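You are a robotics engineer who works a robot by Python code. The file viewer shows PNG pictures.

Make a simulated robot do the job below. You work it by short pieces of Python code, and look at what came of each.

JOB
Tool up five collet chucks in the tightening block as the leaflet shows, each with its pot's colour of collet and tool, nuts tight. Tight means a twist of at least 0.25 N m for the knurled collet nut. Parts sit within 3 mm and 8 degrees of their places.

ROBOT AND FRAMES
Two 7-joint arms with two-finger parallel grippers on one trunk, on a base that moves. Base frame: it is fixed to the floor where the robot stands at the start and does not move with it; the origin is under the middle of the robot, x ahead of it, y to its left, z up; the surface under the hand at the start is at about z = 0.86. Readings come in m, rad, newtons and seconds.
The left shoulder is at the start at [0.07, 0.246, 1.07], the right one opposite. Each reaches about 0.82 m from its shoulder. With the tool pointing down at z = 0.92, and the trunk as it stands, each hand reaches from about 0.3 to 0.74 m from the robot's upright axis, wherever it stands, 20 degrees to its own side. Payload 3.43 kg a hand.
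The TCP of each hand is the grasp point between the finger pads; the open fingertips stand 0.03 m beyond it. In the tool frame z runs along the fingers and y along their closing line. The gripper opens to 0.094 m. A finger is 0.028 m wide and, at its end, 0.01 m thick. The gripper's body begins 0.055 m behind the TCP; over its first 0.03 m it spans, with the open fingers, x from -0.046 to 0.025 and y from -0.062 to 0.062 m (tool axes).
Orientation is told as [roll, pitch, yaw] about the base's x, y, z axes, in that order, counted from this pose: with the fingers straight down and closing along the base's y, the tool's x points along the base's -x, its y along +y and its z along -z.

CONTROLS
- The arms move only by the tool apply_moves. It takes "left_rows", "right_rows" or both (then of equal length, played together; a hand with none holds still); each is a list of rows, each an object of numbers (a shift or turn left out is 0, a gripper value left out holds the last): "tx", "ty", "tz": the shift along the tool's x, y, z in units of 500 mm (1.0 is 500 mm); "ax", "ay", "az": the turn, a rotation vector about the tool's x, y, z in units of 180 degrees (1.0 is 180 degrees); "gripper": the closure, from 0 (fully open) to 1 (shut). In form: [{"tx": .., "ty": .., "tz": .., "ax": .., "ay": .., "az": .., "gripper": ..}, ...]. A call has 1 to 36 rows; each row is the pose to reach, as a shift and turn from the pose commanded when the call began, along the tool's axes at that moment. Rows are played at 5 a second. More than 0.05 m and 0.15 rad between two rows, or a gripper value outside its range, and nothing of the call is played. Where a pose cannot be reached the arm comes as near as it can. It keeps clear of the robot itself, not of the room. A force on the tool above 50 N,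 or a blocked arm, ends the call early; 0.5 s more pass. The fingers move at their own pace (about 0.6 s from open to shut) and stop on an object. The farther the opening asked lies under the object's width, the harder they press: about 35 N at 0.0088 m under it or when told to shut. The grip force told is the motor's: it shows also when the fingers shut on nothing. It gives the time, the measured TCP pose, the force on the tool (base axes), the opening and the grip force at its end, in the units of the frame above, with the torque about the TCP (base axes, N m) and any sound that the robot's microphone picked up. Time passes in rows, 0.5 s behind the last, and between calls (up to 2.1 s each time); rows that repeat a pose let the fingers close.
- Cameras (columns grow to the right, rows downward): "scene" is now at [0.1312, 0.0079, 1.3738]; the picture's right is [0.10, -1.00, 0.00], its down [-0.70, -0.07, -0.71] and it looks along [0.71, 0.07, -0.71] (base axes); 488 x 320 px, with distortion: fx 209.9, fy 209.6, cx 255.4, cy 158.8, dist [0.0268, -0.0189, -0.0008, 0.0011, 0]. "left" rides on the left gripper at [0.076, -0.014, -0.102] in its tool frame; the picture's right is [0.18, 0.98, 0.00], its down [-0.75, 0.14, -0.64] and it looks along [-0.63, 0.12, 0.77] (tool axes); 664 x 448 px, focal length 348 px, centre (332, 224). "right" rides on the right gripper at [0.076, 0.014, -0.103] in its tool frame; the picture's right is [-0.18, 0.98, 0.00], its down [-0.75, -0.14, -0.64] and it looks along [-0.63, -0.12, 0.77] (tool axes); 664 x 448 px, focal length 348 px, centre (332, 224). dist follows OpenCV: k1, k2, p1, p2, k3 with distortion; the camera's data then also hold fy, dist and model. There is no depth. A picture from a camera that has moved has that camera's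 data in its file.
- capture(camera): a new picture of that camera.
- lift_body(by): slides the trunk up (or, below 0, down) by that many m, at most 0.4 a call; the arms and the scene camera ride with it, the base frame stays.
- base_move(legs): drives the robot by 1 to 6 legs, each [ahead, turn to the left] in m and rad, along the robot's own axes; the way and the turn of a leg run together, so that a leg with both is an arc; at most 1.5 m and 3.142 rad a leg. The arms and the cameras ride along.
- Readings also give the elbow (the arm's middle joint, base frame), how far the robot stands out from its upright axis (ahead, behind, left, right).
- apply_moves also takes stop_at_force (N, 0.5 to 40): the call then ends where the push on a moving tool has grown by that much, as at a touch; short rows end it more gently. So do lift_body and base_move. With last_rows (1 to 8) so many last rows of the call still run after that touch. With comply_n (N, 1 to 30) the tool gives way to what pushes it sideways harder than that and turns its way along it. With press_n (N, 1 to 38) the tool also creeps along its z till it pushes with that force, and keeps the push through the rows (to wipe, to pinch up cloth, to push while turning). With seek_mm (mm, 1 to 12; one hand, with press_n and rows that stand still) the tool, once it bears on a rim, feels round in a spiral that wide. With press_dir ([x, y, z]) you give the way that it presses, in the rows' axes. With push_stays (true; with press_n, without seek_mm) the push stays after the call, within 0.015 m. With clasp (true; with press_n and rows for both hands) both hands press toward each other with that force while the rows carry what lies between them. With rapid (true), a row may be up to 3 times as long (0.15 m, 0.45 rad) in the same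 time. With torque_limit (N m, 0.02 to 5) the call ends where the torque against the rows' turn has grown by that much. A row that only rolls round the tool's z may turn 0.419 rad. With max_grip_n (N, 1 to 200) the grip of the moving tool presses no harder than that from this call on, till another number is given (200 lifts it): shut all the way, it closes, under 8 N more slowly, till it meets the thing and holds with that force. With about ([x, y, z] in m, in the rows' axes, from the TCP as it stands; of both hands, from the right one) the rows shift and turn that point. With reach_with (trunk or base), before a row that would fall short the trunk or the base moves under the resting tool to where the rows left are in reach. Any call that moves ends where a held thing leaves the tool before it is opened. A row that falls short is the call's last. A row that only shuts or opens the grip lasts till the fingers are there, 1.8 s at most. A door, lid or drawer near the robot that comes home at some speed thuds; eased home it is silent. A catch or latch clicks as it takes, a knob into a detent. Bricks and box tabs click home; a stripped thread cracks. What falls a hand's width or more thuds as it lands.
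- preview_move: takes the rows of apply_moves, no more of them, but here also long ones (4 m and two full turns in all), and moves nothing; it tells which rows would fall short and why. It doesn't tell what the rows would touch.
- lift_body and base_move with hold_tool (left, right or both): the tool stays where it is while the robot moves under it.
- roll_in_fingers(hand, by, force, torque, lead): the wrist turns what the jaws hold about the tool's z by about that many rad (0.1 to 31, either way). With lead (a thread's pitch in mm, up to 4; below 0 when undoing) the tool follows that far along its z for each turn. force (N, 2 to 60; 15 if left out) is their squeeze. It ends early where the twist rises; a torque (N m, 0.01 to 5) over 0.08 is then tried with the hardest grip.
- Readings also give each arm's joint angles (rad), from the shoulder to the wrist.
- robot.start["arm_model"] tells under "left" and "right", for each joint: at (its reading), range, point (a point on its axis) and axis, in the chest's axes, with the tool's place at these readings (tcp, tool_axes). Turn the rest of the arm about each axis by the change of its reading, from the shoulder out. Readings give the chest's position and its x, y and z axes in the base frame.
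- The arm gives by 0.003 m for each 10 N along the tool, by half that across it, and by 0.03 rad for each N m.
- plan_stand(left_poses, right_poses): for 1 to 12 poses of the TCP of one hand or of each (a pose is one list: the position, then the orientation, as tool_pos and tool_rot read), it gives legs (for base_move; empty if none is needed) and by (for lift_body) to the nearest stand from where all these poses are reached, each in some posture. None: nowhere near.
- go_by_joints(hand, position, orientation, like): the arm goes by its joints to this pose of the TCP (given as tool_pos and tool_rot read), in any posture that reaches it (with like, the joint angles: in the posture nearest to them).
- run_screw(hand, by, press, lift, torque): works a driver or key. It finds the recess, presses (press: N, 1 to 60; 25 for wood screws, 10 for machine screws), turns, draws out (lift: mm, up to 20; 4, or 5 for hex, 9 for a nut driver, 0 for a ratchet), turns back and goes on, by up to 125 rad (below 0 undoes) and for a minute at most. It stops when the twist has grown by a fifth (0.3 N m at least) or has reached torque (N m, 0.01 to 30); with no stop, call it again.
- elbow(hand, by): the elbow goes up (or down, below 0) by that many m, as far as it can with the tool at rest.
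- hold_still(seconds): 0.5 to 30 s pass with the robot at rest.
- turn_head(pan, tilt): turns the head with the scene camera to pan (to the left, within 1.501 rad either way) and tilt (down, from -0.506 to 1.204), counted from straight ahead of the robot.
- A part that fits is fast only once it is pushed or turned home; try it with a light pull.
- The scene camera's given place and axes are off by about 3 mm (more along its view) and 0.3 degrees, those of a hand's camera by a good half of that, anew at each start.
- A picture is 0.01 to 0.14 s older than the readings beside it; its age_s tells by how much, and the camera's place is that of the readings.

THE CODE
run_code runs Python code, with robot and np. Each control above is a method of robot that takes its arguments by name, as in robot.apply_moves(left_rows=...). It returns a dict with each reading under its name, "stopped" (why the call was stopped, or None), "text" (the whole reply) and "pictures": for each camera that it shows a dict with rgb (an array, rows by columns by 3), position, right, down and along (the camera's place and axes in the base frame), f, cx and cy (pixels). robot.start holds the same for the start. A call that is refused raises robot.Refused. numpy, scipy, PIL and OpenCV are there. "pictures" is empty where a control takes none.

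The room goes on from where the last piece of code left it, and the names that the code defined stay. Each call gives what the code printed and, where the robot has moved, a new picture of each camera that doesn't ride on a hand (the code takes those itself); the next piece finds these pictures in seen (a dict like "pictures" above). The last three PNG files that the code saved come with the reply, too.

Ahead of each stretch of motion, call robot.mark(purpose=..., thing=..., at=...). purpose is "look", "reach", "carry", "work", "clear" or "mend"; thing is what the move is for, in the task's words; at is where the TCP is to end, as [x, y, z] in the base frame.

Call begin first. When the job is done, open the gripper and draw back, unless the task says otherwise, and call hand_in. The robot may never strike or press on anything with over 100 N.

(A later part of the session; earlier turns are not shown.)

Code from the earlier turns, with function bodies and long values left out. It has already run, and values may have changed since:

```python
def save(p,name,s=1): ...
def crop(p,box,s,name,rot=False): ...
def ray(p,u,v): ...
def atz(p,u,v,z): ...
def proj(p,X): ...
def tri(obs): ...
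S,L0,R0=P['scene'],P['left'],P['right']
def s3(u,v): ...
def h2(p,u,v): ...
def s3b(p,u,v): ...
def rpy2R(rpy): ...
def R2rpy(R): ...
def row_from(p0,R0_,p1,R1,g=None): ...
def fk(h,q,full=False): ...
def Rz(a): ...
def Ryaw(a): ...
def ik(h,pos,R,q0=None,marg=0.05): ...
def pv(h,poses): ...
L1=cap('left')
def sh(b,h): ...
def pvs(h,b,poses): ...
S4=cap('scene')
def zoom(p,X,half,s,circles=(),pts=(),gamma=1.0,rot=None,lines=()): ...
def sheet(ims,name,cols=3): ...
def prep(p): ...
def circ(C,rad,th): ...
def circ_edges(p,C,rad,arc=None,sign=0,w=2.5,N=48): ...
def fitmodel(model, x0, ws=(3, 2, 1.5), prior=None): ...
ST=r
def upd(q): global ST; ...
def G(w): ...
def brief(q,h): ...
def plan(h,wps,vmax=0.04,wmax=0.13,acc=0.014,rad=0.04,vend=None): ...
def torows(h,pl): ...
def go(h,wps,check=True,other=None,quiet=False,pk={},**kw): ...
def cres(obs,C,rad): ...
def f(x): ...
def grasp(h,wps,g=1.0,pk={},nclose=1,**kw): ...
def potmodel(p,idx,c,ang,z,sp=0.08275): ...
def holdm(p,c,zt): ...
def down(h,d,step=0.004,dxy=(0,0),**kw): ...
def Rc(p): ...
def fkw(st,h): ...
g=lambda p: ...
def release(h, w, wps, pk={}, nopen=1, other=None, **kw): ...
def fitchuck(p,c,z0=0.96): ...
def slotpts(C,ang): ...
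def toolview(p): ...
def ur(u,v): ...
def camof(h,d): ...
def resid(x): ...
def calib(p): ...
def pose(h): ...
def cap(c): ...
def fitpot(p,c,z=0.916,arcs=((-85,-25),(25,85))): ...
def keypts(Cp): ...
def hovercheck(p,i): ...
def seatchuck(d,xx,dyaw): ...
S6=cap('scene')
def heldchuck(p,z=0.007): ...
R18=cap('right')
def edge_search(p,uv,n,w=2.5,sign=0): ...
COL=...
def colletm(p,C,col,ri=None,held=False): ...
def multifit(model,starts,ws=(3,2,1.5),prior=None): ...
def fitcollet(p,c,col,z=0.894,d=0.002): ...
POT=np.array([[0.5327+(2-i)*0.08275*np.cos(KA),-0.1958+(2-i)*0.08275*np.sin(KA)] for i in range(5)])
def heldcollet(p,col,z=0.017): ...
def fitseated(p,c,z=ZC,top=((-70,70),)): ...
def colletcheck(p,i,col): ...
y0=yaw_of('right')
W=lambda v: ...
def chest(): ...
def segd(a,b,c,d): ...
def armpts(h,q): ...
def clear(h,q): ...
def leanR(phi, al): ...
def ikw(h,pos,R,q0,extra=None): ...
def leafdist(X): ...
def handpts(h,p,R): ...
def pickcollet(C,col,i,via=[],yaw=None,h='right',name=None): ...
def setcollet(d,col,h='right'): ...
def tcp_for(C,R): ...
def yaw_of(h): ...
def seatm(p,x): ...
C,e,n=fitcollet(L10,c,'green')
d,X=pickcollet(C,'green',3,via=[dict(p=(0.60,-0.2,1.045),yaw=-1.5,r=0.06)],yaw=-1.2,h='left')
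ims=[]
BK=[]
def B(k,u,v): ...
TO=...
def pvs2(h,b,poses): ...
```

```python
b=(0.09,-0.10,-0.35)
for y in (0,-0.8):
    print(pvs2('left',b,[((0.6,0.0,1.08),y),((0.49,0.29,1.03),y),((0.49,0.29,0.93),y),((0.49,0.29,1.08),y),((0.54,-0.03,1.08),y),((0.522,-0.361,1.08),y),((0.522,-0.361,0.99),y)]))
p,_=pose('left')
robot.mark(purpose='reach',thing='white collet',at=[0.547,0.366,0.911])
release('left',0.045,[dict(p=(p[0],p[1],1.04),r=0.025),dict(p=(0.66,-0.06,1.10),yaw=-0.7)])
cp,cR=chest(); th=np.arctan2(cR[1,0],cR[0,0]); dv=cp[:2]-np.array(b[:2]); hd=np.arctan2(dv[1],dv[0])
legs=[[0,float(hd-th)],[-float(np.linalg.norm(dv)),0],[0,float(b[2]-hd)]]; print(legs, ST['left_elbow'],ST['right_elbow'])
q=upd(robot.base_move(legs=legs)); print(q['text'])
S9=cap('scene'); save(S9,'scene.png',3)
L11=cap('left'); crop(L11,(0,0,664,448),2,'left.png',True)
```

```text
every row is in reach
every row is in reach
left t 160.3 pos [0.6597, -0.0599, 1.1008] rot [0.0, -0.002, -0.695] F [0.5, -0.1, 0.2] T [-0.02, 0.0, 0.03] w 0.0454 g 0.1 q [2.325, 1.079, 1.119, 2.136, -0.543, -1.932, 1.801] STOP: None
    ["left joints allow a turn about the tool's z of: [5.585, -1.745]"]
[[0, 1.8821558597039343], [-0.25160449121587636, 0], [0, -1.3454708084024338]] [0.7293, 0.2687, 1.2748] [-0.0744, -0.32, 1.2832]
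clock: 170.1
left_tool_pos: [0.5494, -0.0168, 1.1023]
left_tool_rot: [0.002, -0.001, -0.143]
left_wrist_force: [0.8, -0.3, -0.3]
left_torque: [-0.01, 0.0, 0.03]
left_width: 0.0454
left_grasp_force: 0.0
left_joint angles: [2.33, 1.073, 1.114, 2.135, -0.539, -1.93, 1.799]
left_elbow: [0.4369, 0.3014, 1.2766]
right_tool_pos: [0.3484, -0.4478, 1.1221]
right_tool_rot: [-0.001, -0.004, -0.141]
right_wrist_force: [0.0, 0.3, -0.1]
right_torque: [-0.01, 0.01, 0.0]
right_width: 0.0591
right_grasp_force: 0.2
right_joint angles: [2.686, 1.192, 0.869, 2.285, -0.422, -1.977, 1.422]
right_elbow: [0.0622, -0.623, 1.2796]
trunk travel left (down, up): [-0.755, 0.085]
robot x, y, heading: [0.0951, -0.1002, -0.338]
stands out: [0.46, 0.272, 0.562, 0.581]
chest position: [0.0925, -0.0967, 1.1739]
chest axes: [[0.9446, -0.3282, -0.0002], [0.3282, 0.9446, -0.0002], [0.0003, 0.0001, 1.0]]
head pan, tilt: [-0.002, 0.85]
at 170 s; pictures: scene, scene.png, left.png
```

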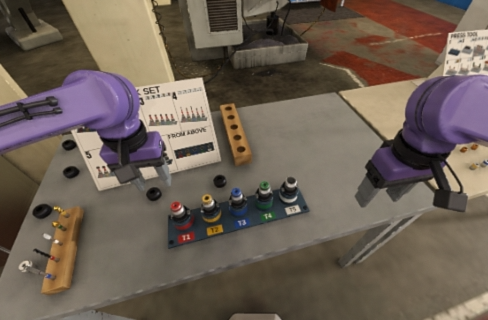

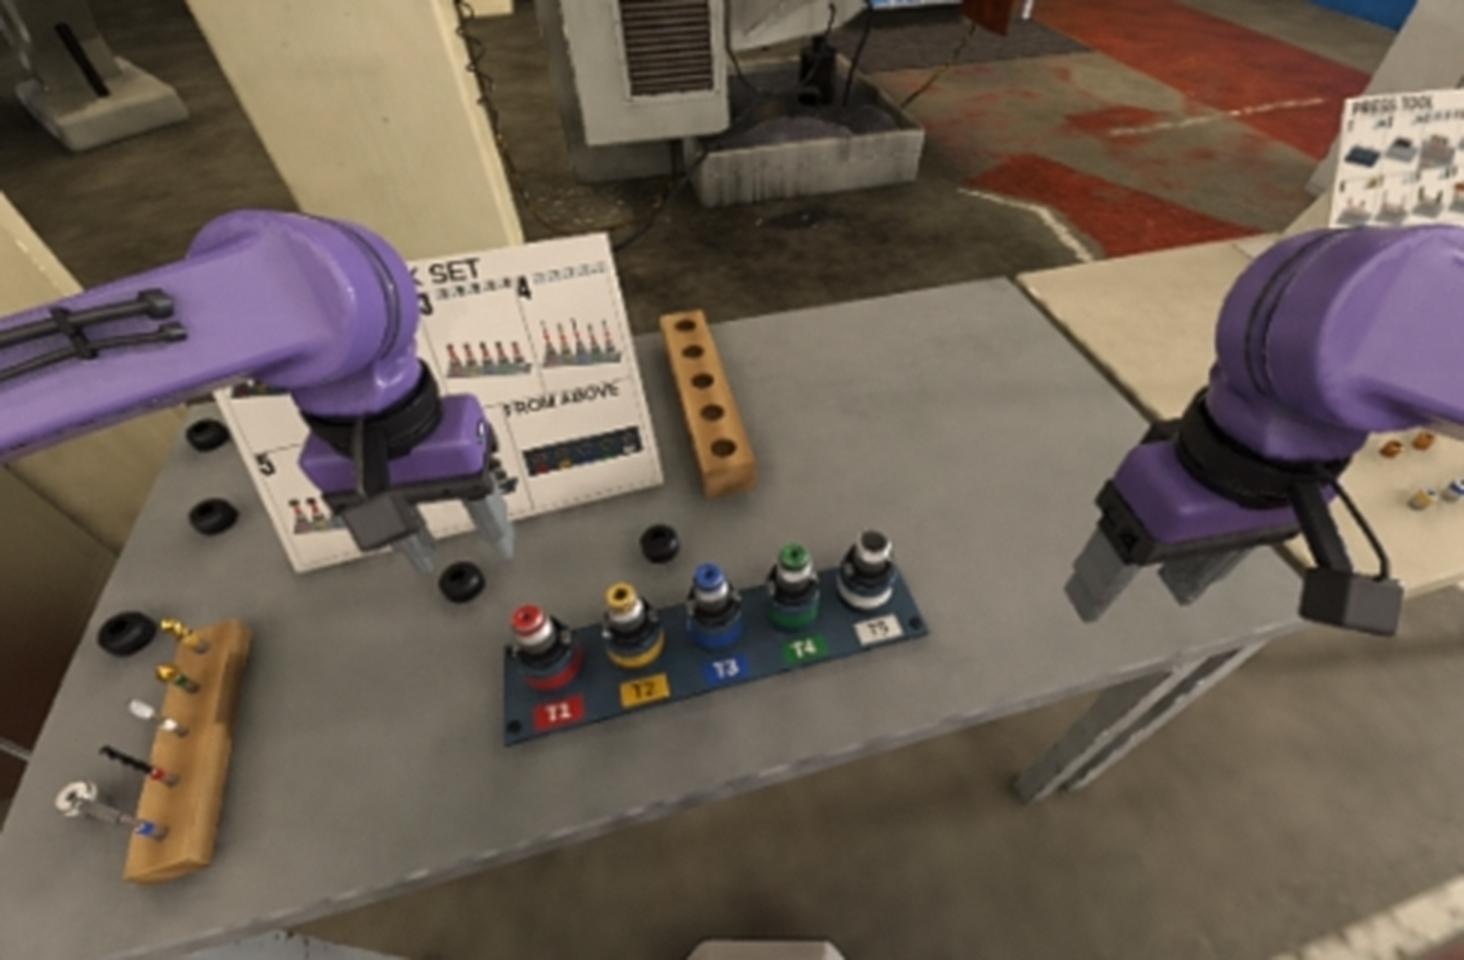

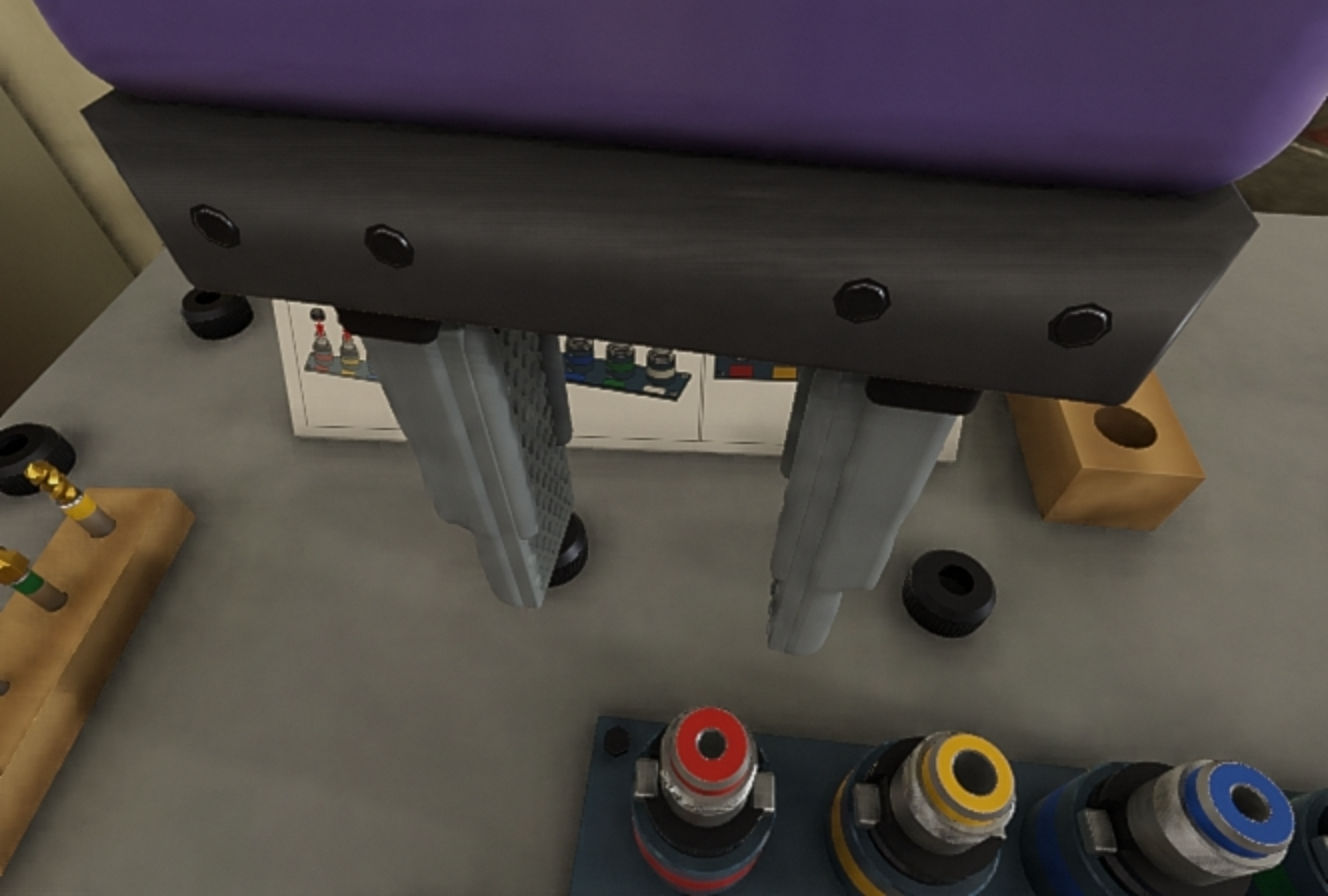

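```python
ZT=0.974
for i,col in ((0,'red'),(1,'yellow'),(2,'blue')):
    print(col,fitcollet(L11,POT[i],col,z=ZT),POT[i])
c=np.array([0.547,0.366])
go('left',[dict(p=(c[0],c[1]-0.03,1.06),yaw=0,r=0.04),dict(p=(c[0],c[1],1.02),yaw=0,r=0.02),dict(p=(c[0],c[1],0.958),yaw=0,w=0.045)])
print(ST['left_elbow'])
L12=cap('left'); crop(L12,(0,0,664,448),2,'left.png',True)
zoom(L12,np.r_[c,0.89],45,9)[0].save('a.png')
```

```text
red (array([ 0.5436, -0.0318,  0.974 ]), 0.23, 134) [ 0.544  -0.0307]
yellow (array([ 0.5386, -0.1132,  0.974 ]), 0.14, 141) [ 0.5383 -0.1132]
blue (array([ 0.5335, -0.1941,  0.974 ]), 0.13, 144) [ 0.5327 -0.1958]
left t 173.6 pos [0.5463, 0.3651, 0.9599] rot [0.0, -0.003, -0.001] F [0.3, 0.5, -0.6] T [-0.04, -0.04, 0.0] w 0.0454 g 0.0 q [2.264, 2.199, 1.126, 1.96, -1.021, -2.332, 1.002] STOP: None
    ["left joints allow a turn about the tool's z of: [4.189, -2.094]"]
[0.2204, 0.384, 1.0697]
at 174 s; pictures: scene, left.png, a.png
```

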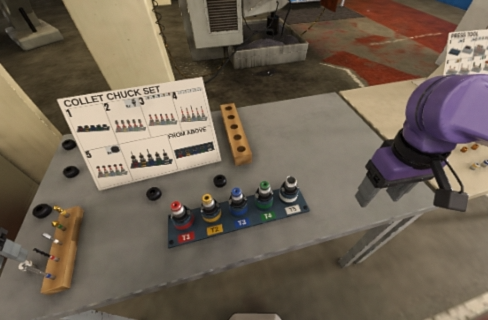

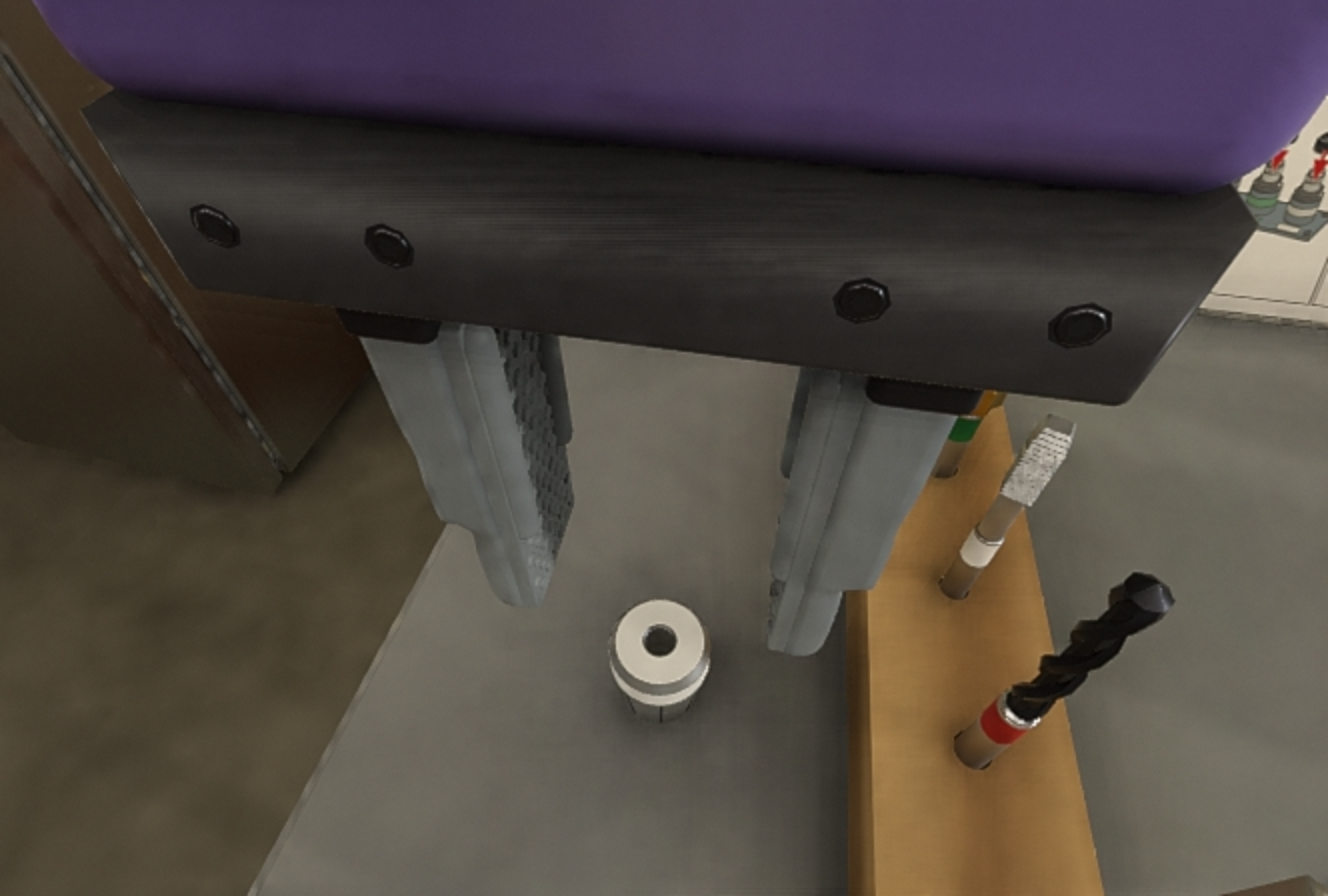

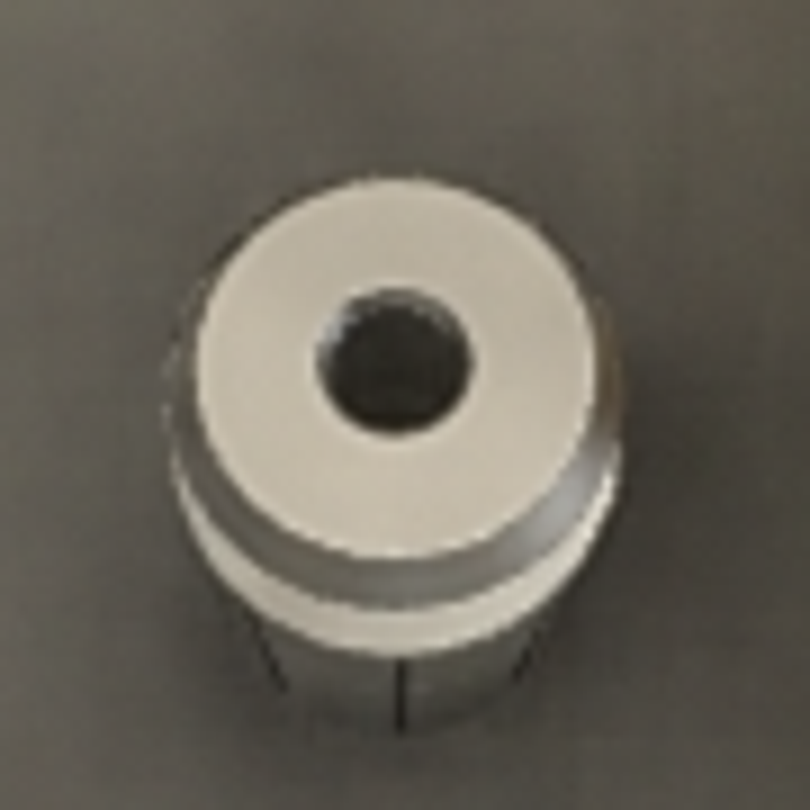

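```python
def colletm(p,C,col,ri=None,held=False):
    v=COL[col]; C=np.array(C); a=(-50,50) if held else (-70,70)
    o=[(p,C,0.0111,None,-v),(p,C-[0,0,0.0036],0.013,a,v),(p,C-[0,0,0.0097],0.013,a,-v)]
    if ri: o.append((p,C,ri,None,v))
    return o
C,e,n=fitcollet(L12,c,'white'); print(C,e,n,pose('left')[0]); assert e<0.3
h='left'; col='white'; i=4; y0=yaw_of(h)
grasp(h,[dict(p=(C[0],C[1],0.935),yaw=y0,w=0.042,r=0.015),dict(p=(C[0],C[1],0.911),yaw=y0,w=0.038)],pk=dict(vmax=0.02))
L13=cap(h); print(heldcollet(L13,col)); assert 0.022<ST[h+'_width']<0.028; crop(L13,(0,0,664,448),2,'b.png',True)
robot.mark(purpose='carry',thing='white collet into the chuck in T5',at=[POT[i][0],POT[i][1],0.992])
p,_=pose(h)
go(h,[dict(p=(p[0],p[1],1.07),r=0.03),dict(p=(0.57,0.1,1.065),yaw=-0.2,r=0.08),dict(p=(POT[i][0],POT[i][1],1.048),yaw=-0.5,r=0.02),dict(p=(POT[i][0],POT[i][1],1.023))],pk=dict(vmax=0.042,acc=0.012))
L14=cap(h); crop(L14,(0,0,664,448),2,h+'.png',True)
d,X=colletcheck(L14,i,col)
```

```text
[0.5474 0.3664 0.894 ] 0.33 144 [0.5471 0.3657 0.9597]
Traceback (most recent call last):
  File "code75", line 7, in <module>
    C,e,n=fitcollet(L12,c,'white'); print(C,e,n,pose('left')[0]); assert e<0.3
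                                                                         ^^^^^
AssertionError
at 174 s; pictures: none, as the robot has not moved
```

```python
X,e,n=multifit(lambda x:colletm(L12,x,'white'),[C]); print(X,e,n)
zoom(L12,C,45,9,circles=[(m[1],m[2],'red') for m in colletm(L12,C,'white')])[0].save('a.png')
```

```text
[0.5466 0.3663 0.8962] 0.20217749124770518 143
at 174 s; pictures: a.png
```

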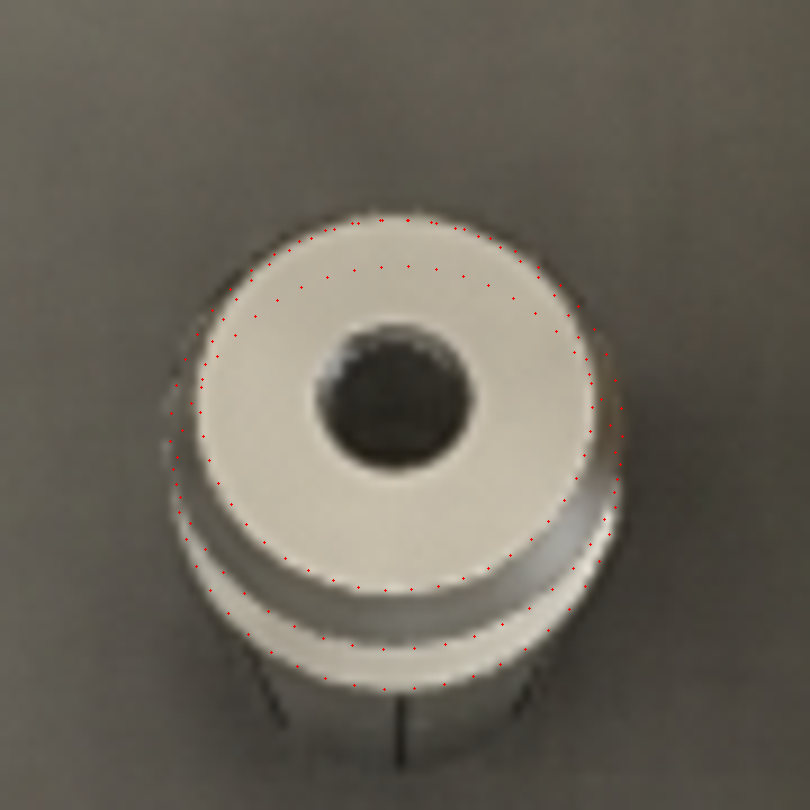

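```python
C=np.array([0.5471,0.3664,0.894])
h='left'; col='white'; i=4; y0=yaw_of(h)
grasp(h,[dict(p=(C[0],C[1],0.935),yaw=y0,w=0.042,r=0.015),dict(p=(C[0],C[1],0.9115),yaw=y0,w=0.038)],pk=dict(vmax=0.02))
L13=cap(h); print(heldcollet(L13,col)); assert 0.022<ST[h+'_width']<0.028; crop(L13,(0,0,664,448),2,'b.png',True)
robot.mark(purpose='carry',thing='white collet into the chuck in T5',at=[POT[i][0],POT[i][1],0.992])
p,_=pose(h)
go(h,[dict(p=(p[0],p[1],1.07),r=0.03),dict(p=(0.57,0.1,1.065),yaw=-0.2,r=0.08),dict(p=(POT[i][0],POT[i][1],1.048),yaw=-0.5,r=0.02),dict(p=(POT[i][0],POT[i][1],1.023))],pk=dict(vmax=0.042,acc=0.012))
L14=cap(h); crop(L14,(0,0,664,448),2,h+'.png',True)
d,X=colletcheck(L14,i,col)
```

```text
left t 175.5 pos [0.5451, 0.3673, 0.9104] rot [0.0, -0.001, -0.001] F [-0.2, -0.3, 1.1] T [0.0, 0.02, 0.02] w 0.0242 g 35.1 q [2.349, 2.272, 0.979, 1.93, -1.208, -2.224, 0.885] STOP: None
    ["left joints allow a turn about the tool's z of: [4.189, -2.269]"]
(array([0.5455, 0.3672, 0.8947]), array([-0.0006, -0.0003,  0.0161]), 0.3, 136)
left t 181.4 pos [0.524, -0.364, 1.0224] rot [0.002, 0.01, -0.494] F [0.1, 0.7, -1.6] T [0.01, -0.01, 0.01] w 0.0242 g 35.0 q [1.74, -0.082, 1.468, 1.145, -0.768, -1.871, 1.649] STOP: None
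    ["left joints allow a turn about the tool's z of: [5.061, -1.745]"]
collet [ 0.5246 -0.3639  1.0055] [-0.0008 -0.0001  0.0166] 0.37 137 chuck [ 0.5228 -0.3597  0.9638] 0.09 96 shift [-0.0018  0.0041]
at 181 s; pictures: scene, b.png, left.png, a.png
```

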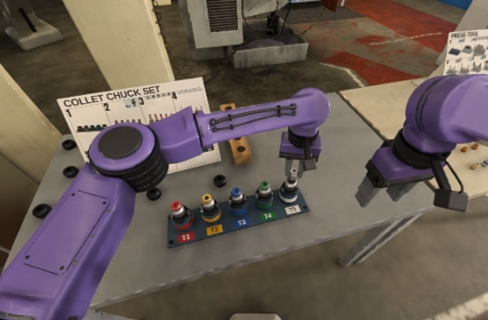

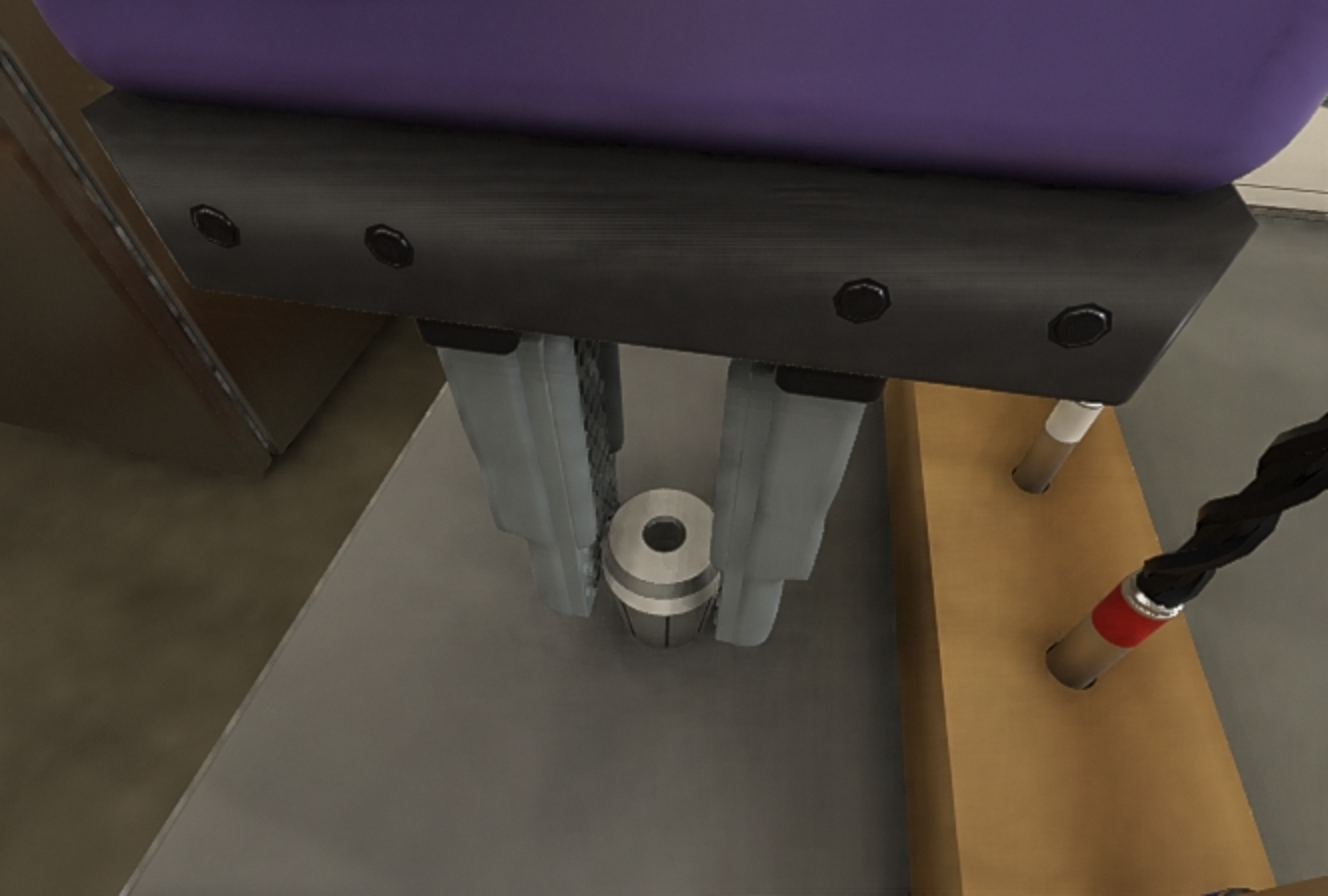

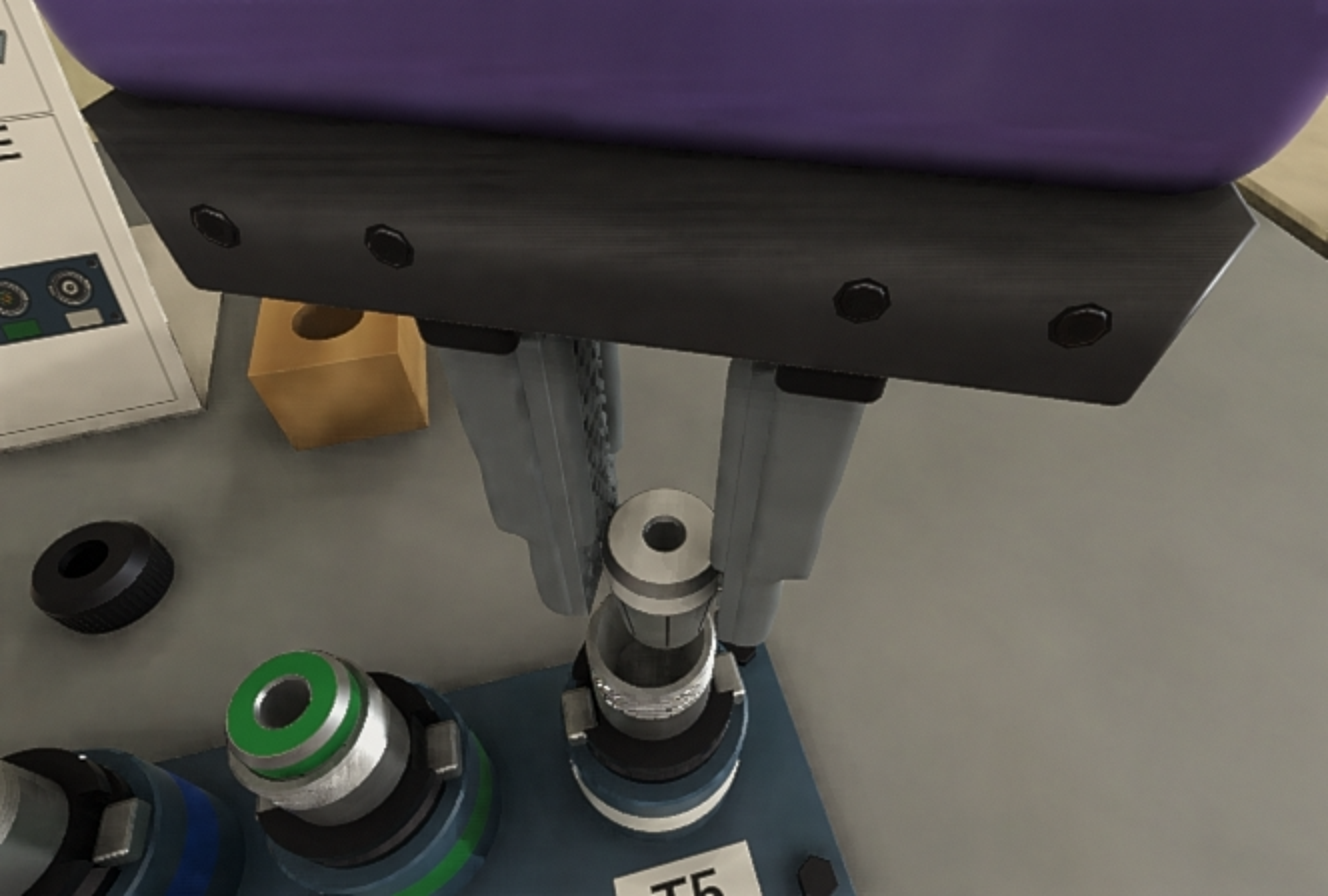

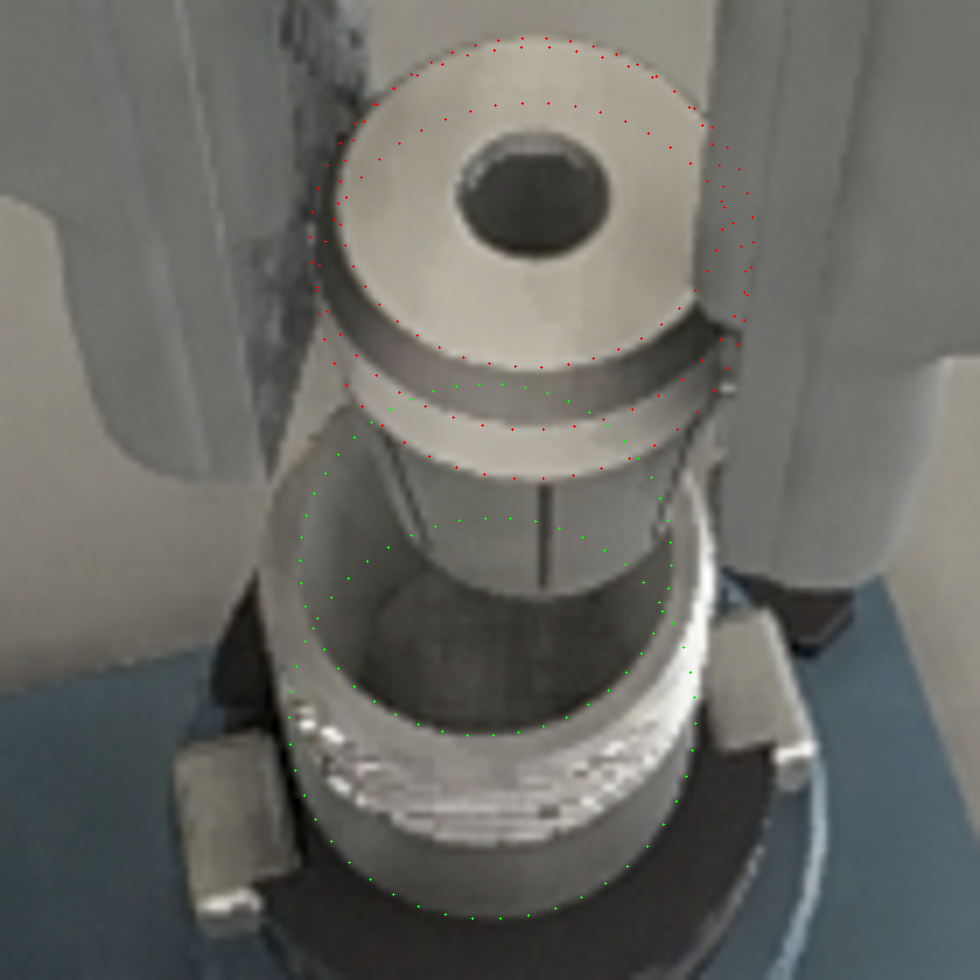

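```python
def down(h,d,step=0.004,dxy=(0,0),over=0.007,**kw):
    _,R_=pose(h); n=max(1,int(np.ceil(abs(d)/step))); rows=[]
    for k in range(1,n+1):
        f=min(1,abs(d)*k/n/over); t=R_.T@np.array([dxy[0]*f,dxy[1]*f,-d*k/n])/0.5; rows.append(dict(tx=float(t[0]),ty=float(t[1]),tz=float(t[2])))
    q=upd(robot.apply_moves(**{h+'_rows':rows},**kw)); brief(q,h); return q
X=setcollet(np.array([-0.0021,0.0043]),'white','left')
ims=[];BK=[]
for p,c,hf,s in ((L12,(0.534,0.287,0.94),80,5),(L12,(0.577,0.287,0.93),57,7),(L13,(0.534,0.287,0.912),57,7),(R18,(0.60,0.287,0.92),50,8)):
    im,bk=zoom(p,c,hf,s,gamma=0.7); ims.append(im); BK.append(bk)
sheet(ims,'a.png',cols=2)
```

```text
left t 183.8 pos [0.5233, -0.3588, 0.9943] rot [0.0, 0.01, -0.494] F [0.9, 0.0, -1.1] T [0.01, -0.01, -0.01] w 0.0242 g 35.4 q [1.691, -0.061, 1.445, 1.187, -0.836, -1.812, 1.641] STOP: stopped in row 9 (left hand): the force on the tool changed by as much as was asked; the commanded pose now lies on the row's line, as far along as the tool got
    ["left joints allow a turn about the tool's z of: [5.061, -1.745]", "stopped in row 9 (left hand): the force on the tool changed by as much as was asked; the commanded pose now lies on the row's line, as far along as the tool got"]
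[ 0.5232 -0.3594  0.9773] [-0.0009 -0.0001  0.0168] 0.35 137
at 184 s; pictures: scene, b.png, a.png
```

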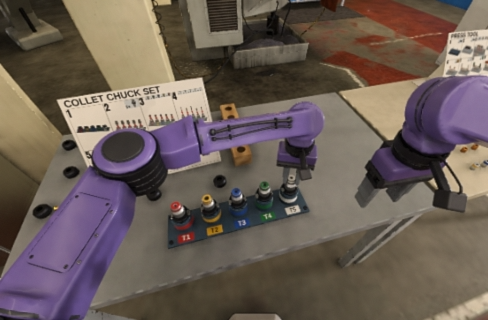

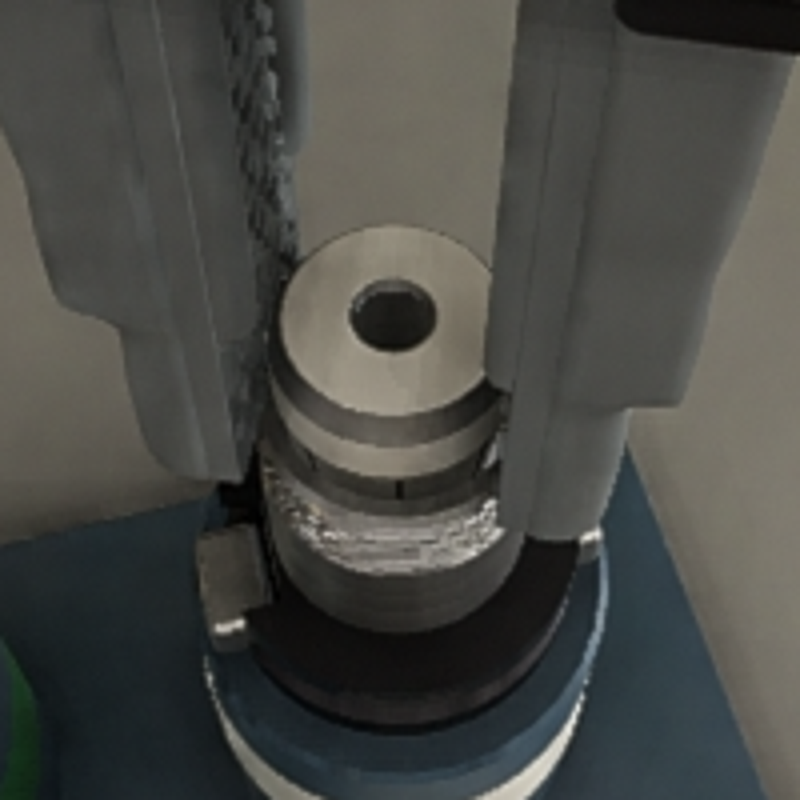

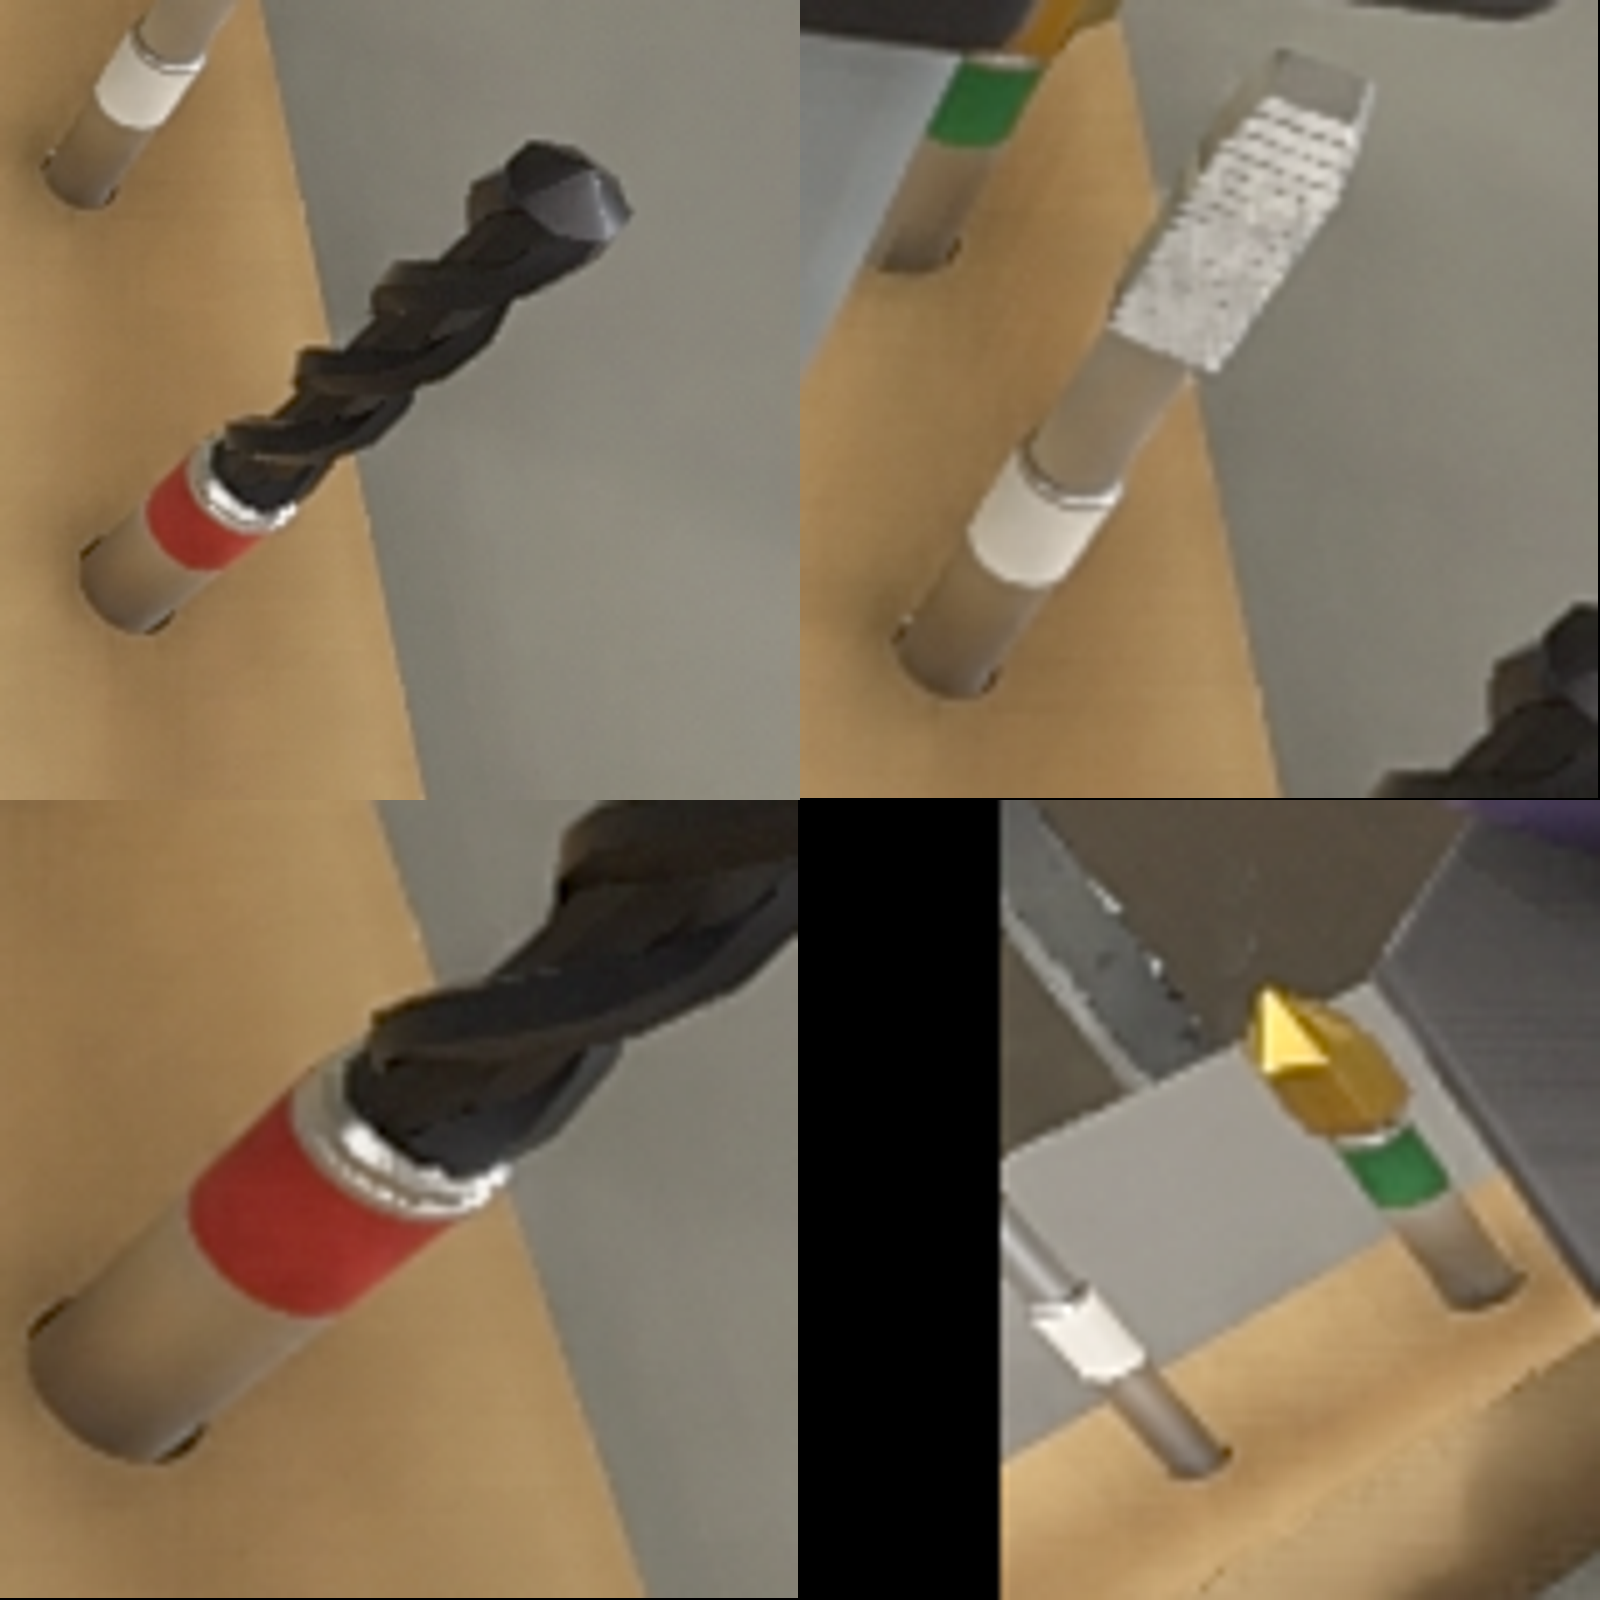

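```python
def B(k,u,v): return BK[k](u-800*(k%2),v-800*(k//2))
print('white base',tri([B(1,948,650),B(3,1200,1453)]))
print('red base',tri([B(0,130,585),B(2,118,1378)]))
for z in (0.894,0.896):
    print(z,atz(*B(1,948,650),z),atz(*B(0,130,585),z),atz(*B(2,118,1378),z),atz(*B(3,1200,1453),z),atz(*B(3,1487,1283),z))
# band edges: lower edge near side, given the axis
def toolm(p,x,col,rad,zl,zu,a=(-75,75)):
    v=COL[col]
    return [(p,[x[0],x[1],zl],rad,a,-v),(p,[x[0],x[1],zu],rad,a,v)]
for p,col,c0,r0 in ((L12,'red',atz(*B(0,130,585),0.895),0.0045),(L13,'red',atz(*B(2,118,1378),0.895),0.0045)):
    for z in np.arange(0.905,0.925,0.001): pass
    az=np.arctan2(*(p['position'][:2]-c0[:2])[::-1]); near=c0[:2]+r0*np.array([np.cos(az),np.sin(az)])
    print([ (round(z,3),proj(p,[near[0],near[1],z])[0].round(1)) for z in (0.908,0.912,0.916,0.92)])
print(B(0,170,555)[1:],B(0,213,520)[1:],B(2,235,1290)[1:],B(2,340,1190)[1:])
```

```text
white base (array([0.5807, 0.2895, 0.889 ]), [0.0003, 0.0003])
red base (array([0.5382, 0.2859, 0.8827]), [0.0004, 0.0004])
0.894 [0.5772 0.2913 0.894 ] [0.5343 0.2903 0.894 ] [0.5321 0.2916 0.894 ] [0.5786 0.281  0.894 ] [0.6215 0.2808 0.894 ]
0.896 [0.576 0.292 0.896] [0.5336 0.2911 0.896 ] [0.5311 0.2926 0.896 ] [0.5777 0.2775 0.896 ] [0.6202 0.2773 0.896 ]
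[(0.908, array([173. ,  75.7])), (0.912, array([169.6,  78.7])), (0.916, array([166.1,  81.9])), (0.92, array([162.5,  85.2]))]
[(0.908, array([117.9, 123.6])), (0.912, array([111.7, 129.1])), (0.916, array([105.2, 134.8])), (0.92, array([ 98.3, 140.9]))]
(168.5, 78.5) (159.9, 85.5) (110.92857142857143, 127.5) (95.92857142857143, 141.78571428571428)
at 184 s; pictures: none, as the robot has not moved
```

```python
p,_=pose('left'); c=np.array([0.5795,0.289])
robot.mark(purpose='reach',thing='white tool',at=[c[0],c[1],0.94])
release('left',0.042,[dict(p=(p[0],p[1],1.045),r=0.025),dict(p=(0.58,0.1,1.05),yaw=-0.4,r=0.08),dict(p=(c[0],c[1],1.045),yaw=-0.35,w=0.036,r=0.025),dict(p=(c[0],c[1],0.985),yaw=-0.35,w=0.036)],pk=dict(vmax=0.044))
L15=cap('left'); crop(L15,(0,0,664,448),2,'left.png',True)
a,ba=zoom(L15,np.r_[c,0.92],60,8,gamma=0.8); a.save('a.png')
```

```text
left t 189.3 pos [0.5814, 0.2886, 0.9828] rot [-0.004, -0.007, -0.353] F [-1.3, 0.3, -0.8] T [-0.02, -0.02, 0.01] w 0.0365 g 0.1 q [1.957, 1.941, 1.269, 2.014, -0.969, -2.065, 0.766] STOP: None
    ["left joints allow a turn about the tool's z of: [4.189, -2.269]"]
at 189 s; pictures: scene, left.png, a.png
```

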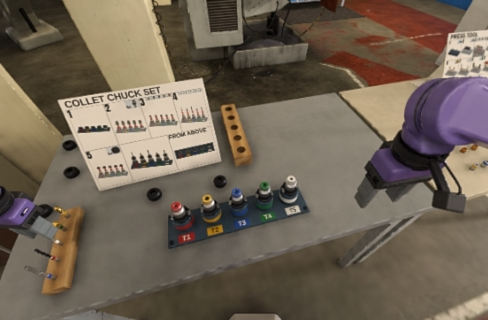

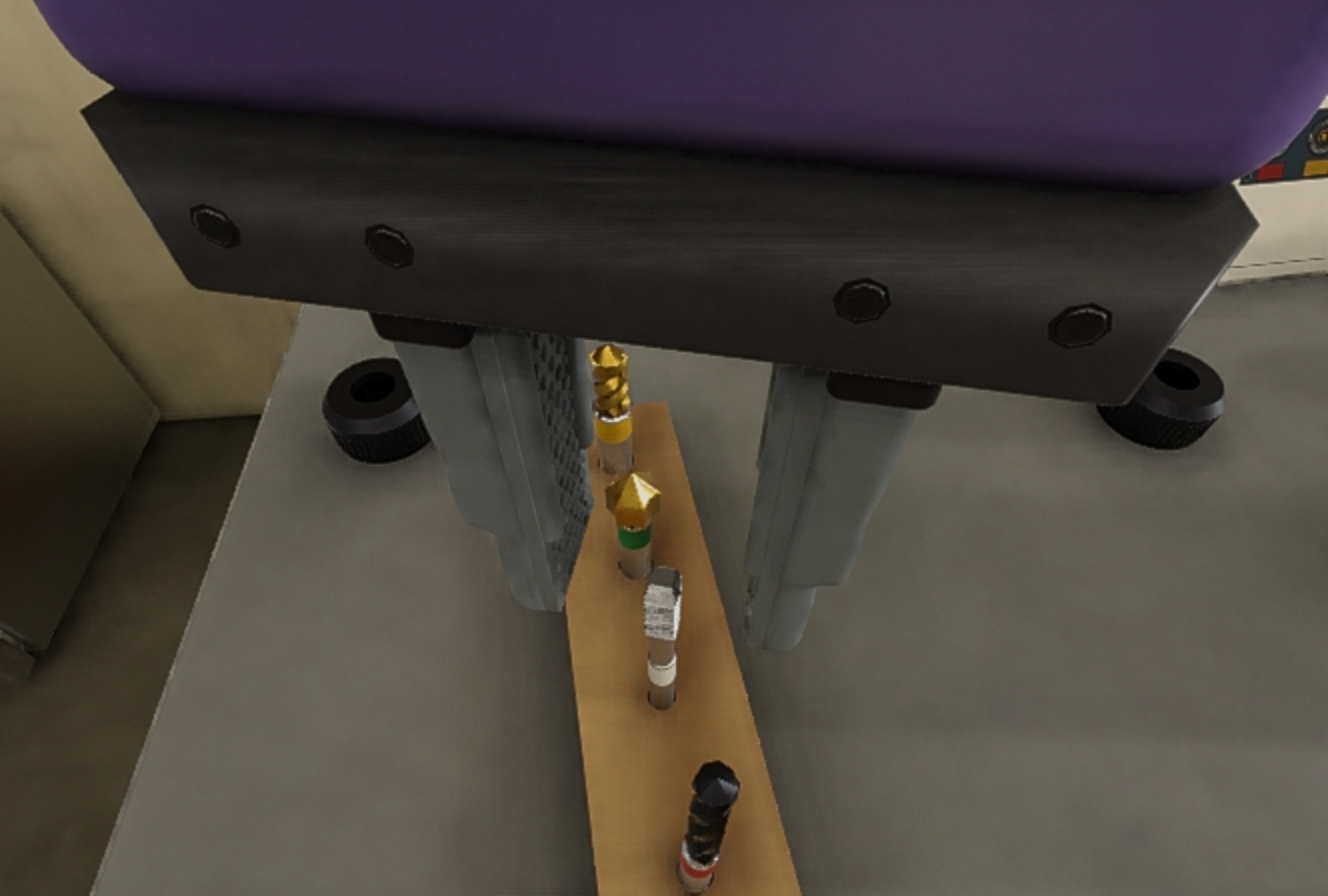

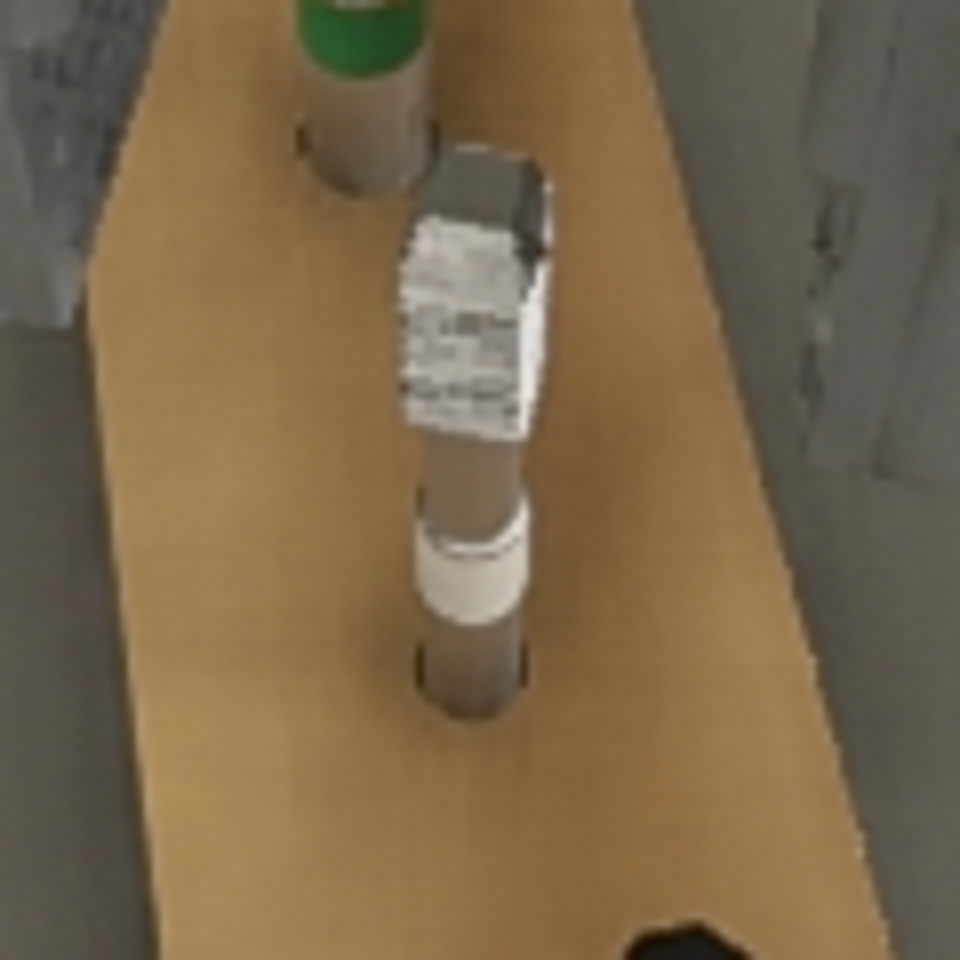

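```python
print(tri([ba(472,668),B(1,948,650),B(3,1200,1453)]))
ZR=0.890
wb=atz(*ba(472,668),ZR); print(wb,atz(*ba(368,138),ZR),pose('left')[0])
def hgt(ob,c):
    o,d=ray(*ob); t=((np.array(c[:2])-o[:2])@d[:2])/(d[:2]@d[:2]); return o+t*d
print('tip',hgt(ba(482,185),wb),'band low',hgt(ba(473,574),wb),'band top',hgt(ba(473,510),wb))
y0=yaw_of('left')
grasp('left',[dict(p=(wb[0],wb[1],0.965),yaw=y0,w=0.03,r=0.015),dict(p=(wb[0],wb[1],0.940),yaw=y0,w=0.022)],pk=dict(vmax=0.018))
L16=cap('left'); crop(L16,(0,0,664,448),2,'left.png',True)
a,ba=zoom(L16,np.r_[wb[:2],0.915],60,8,gamma=0.8); a.save('a.png')
```

```text
(array([0.5801, 0.2895, 0.889 ]), [0.0011, 0.0003, 0.0008])
[0.5785 0.2895 0.89  ] [0.622  0.2906 0.89  ] [0.5824 0.2891 0.9829]
tip [0.5785 0.2892 0.9574] band low [0.5785 0.2895 0.9067] band top [0.5785 0.2895 0.9168]
left t 191.2 pos [0.5789, 0.2896, 0.94] rot [0.002, 0.003, -0.357] F [-0.5, -0.7, 0.0] T [0.04, 0.0, 0.0] w 0.0085 g 34.8 q [1.948, 1.955, 1.152, 2.016, -1.112, -1.915, 0.686] STOP: None
    ["left joints allow a turn about the tool's z of: [3.84, -2.269]"]
at 191 s; pictures: scene, left.png, a.png
```

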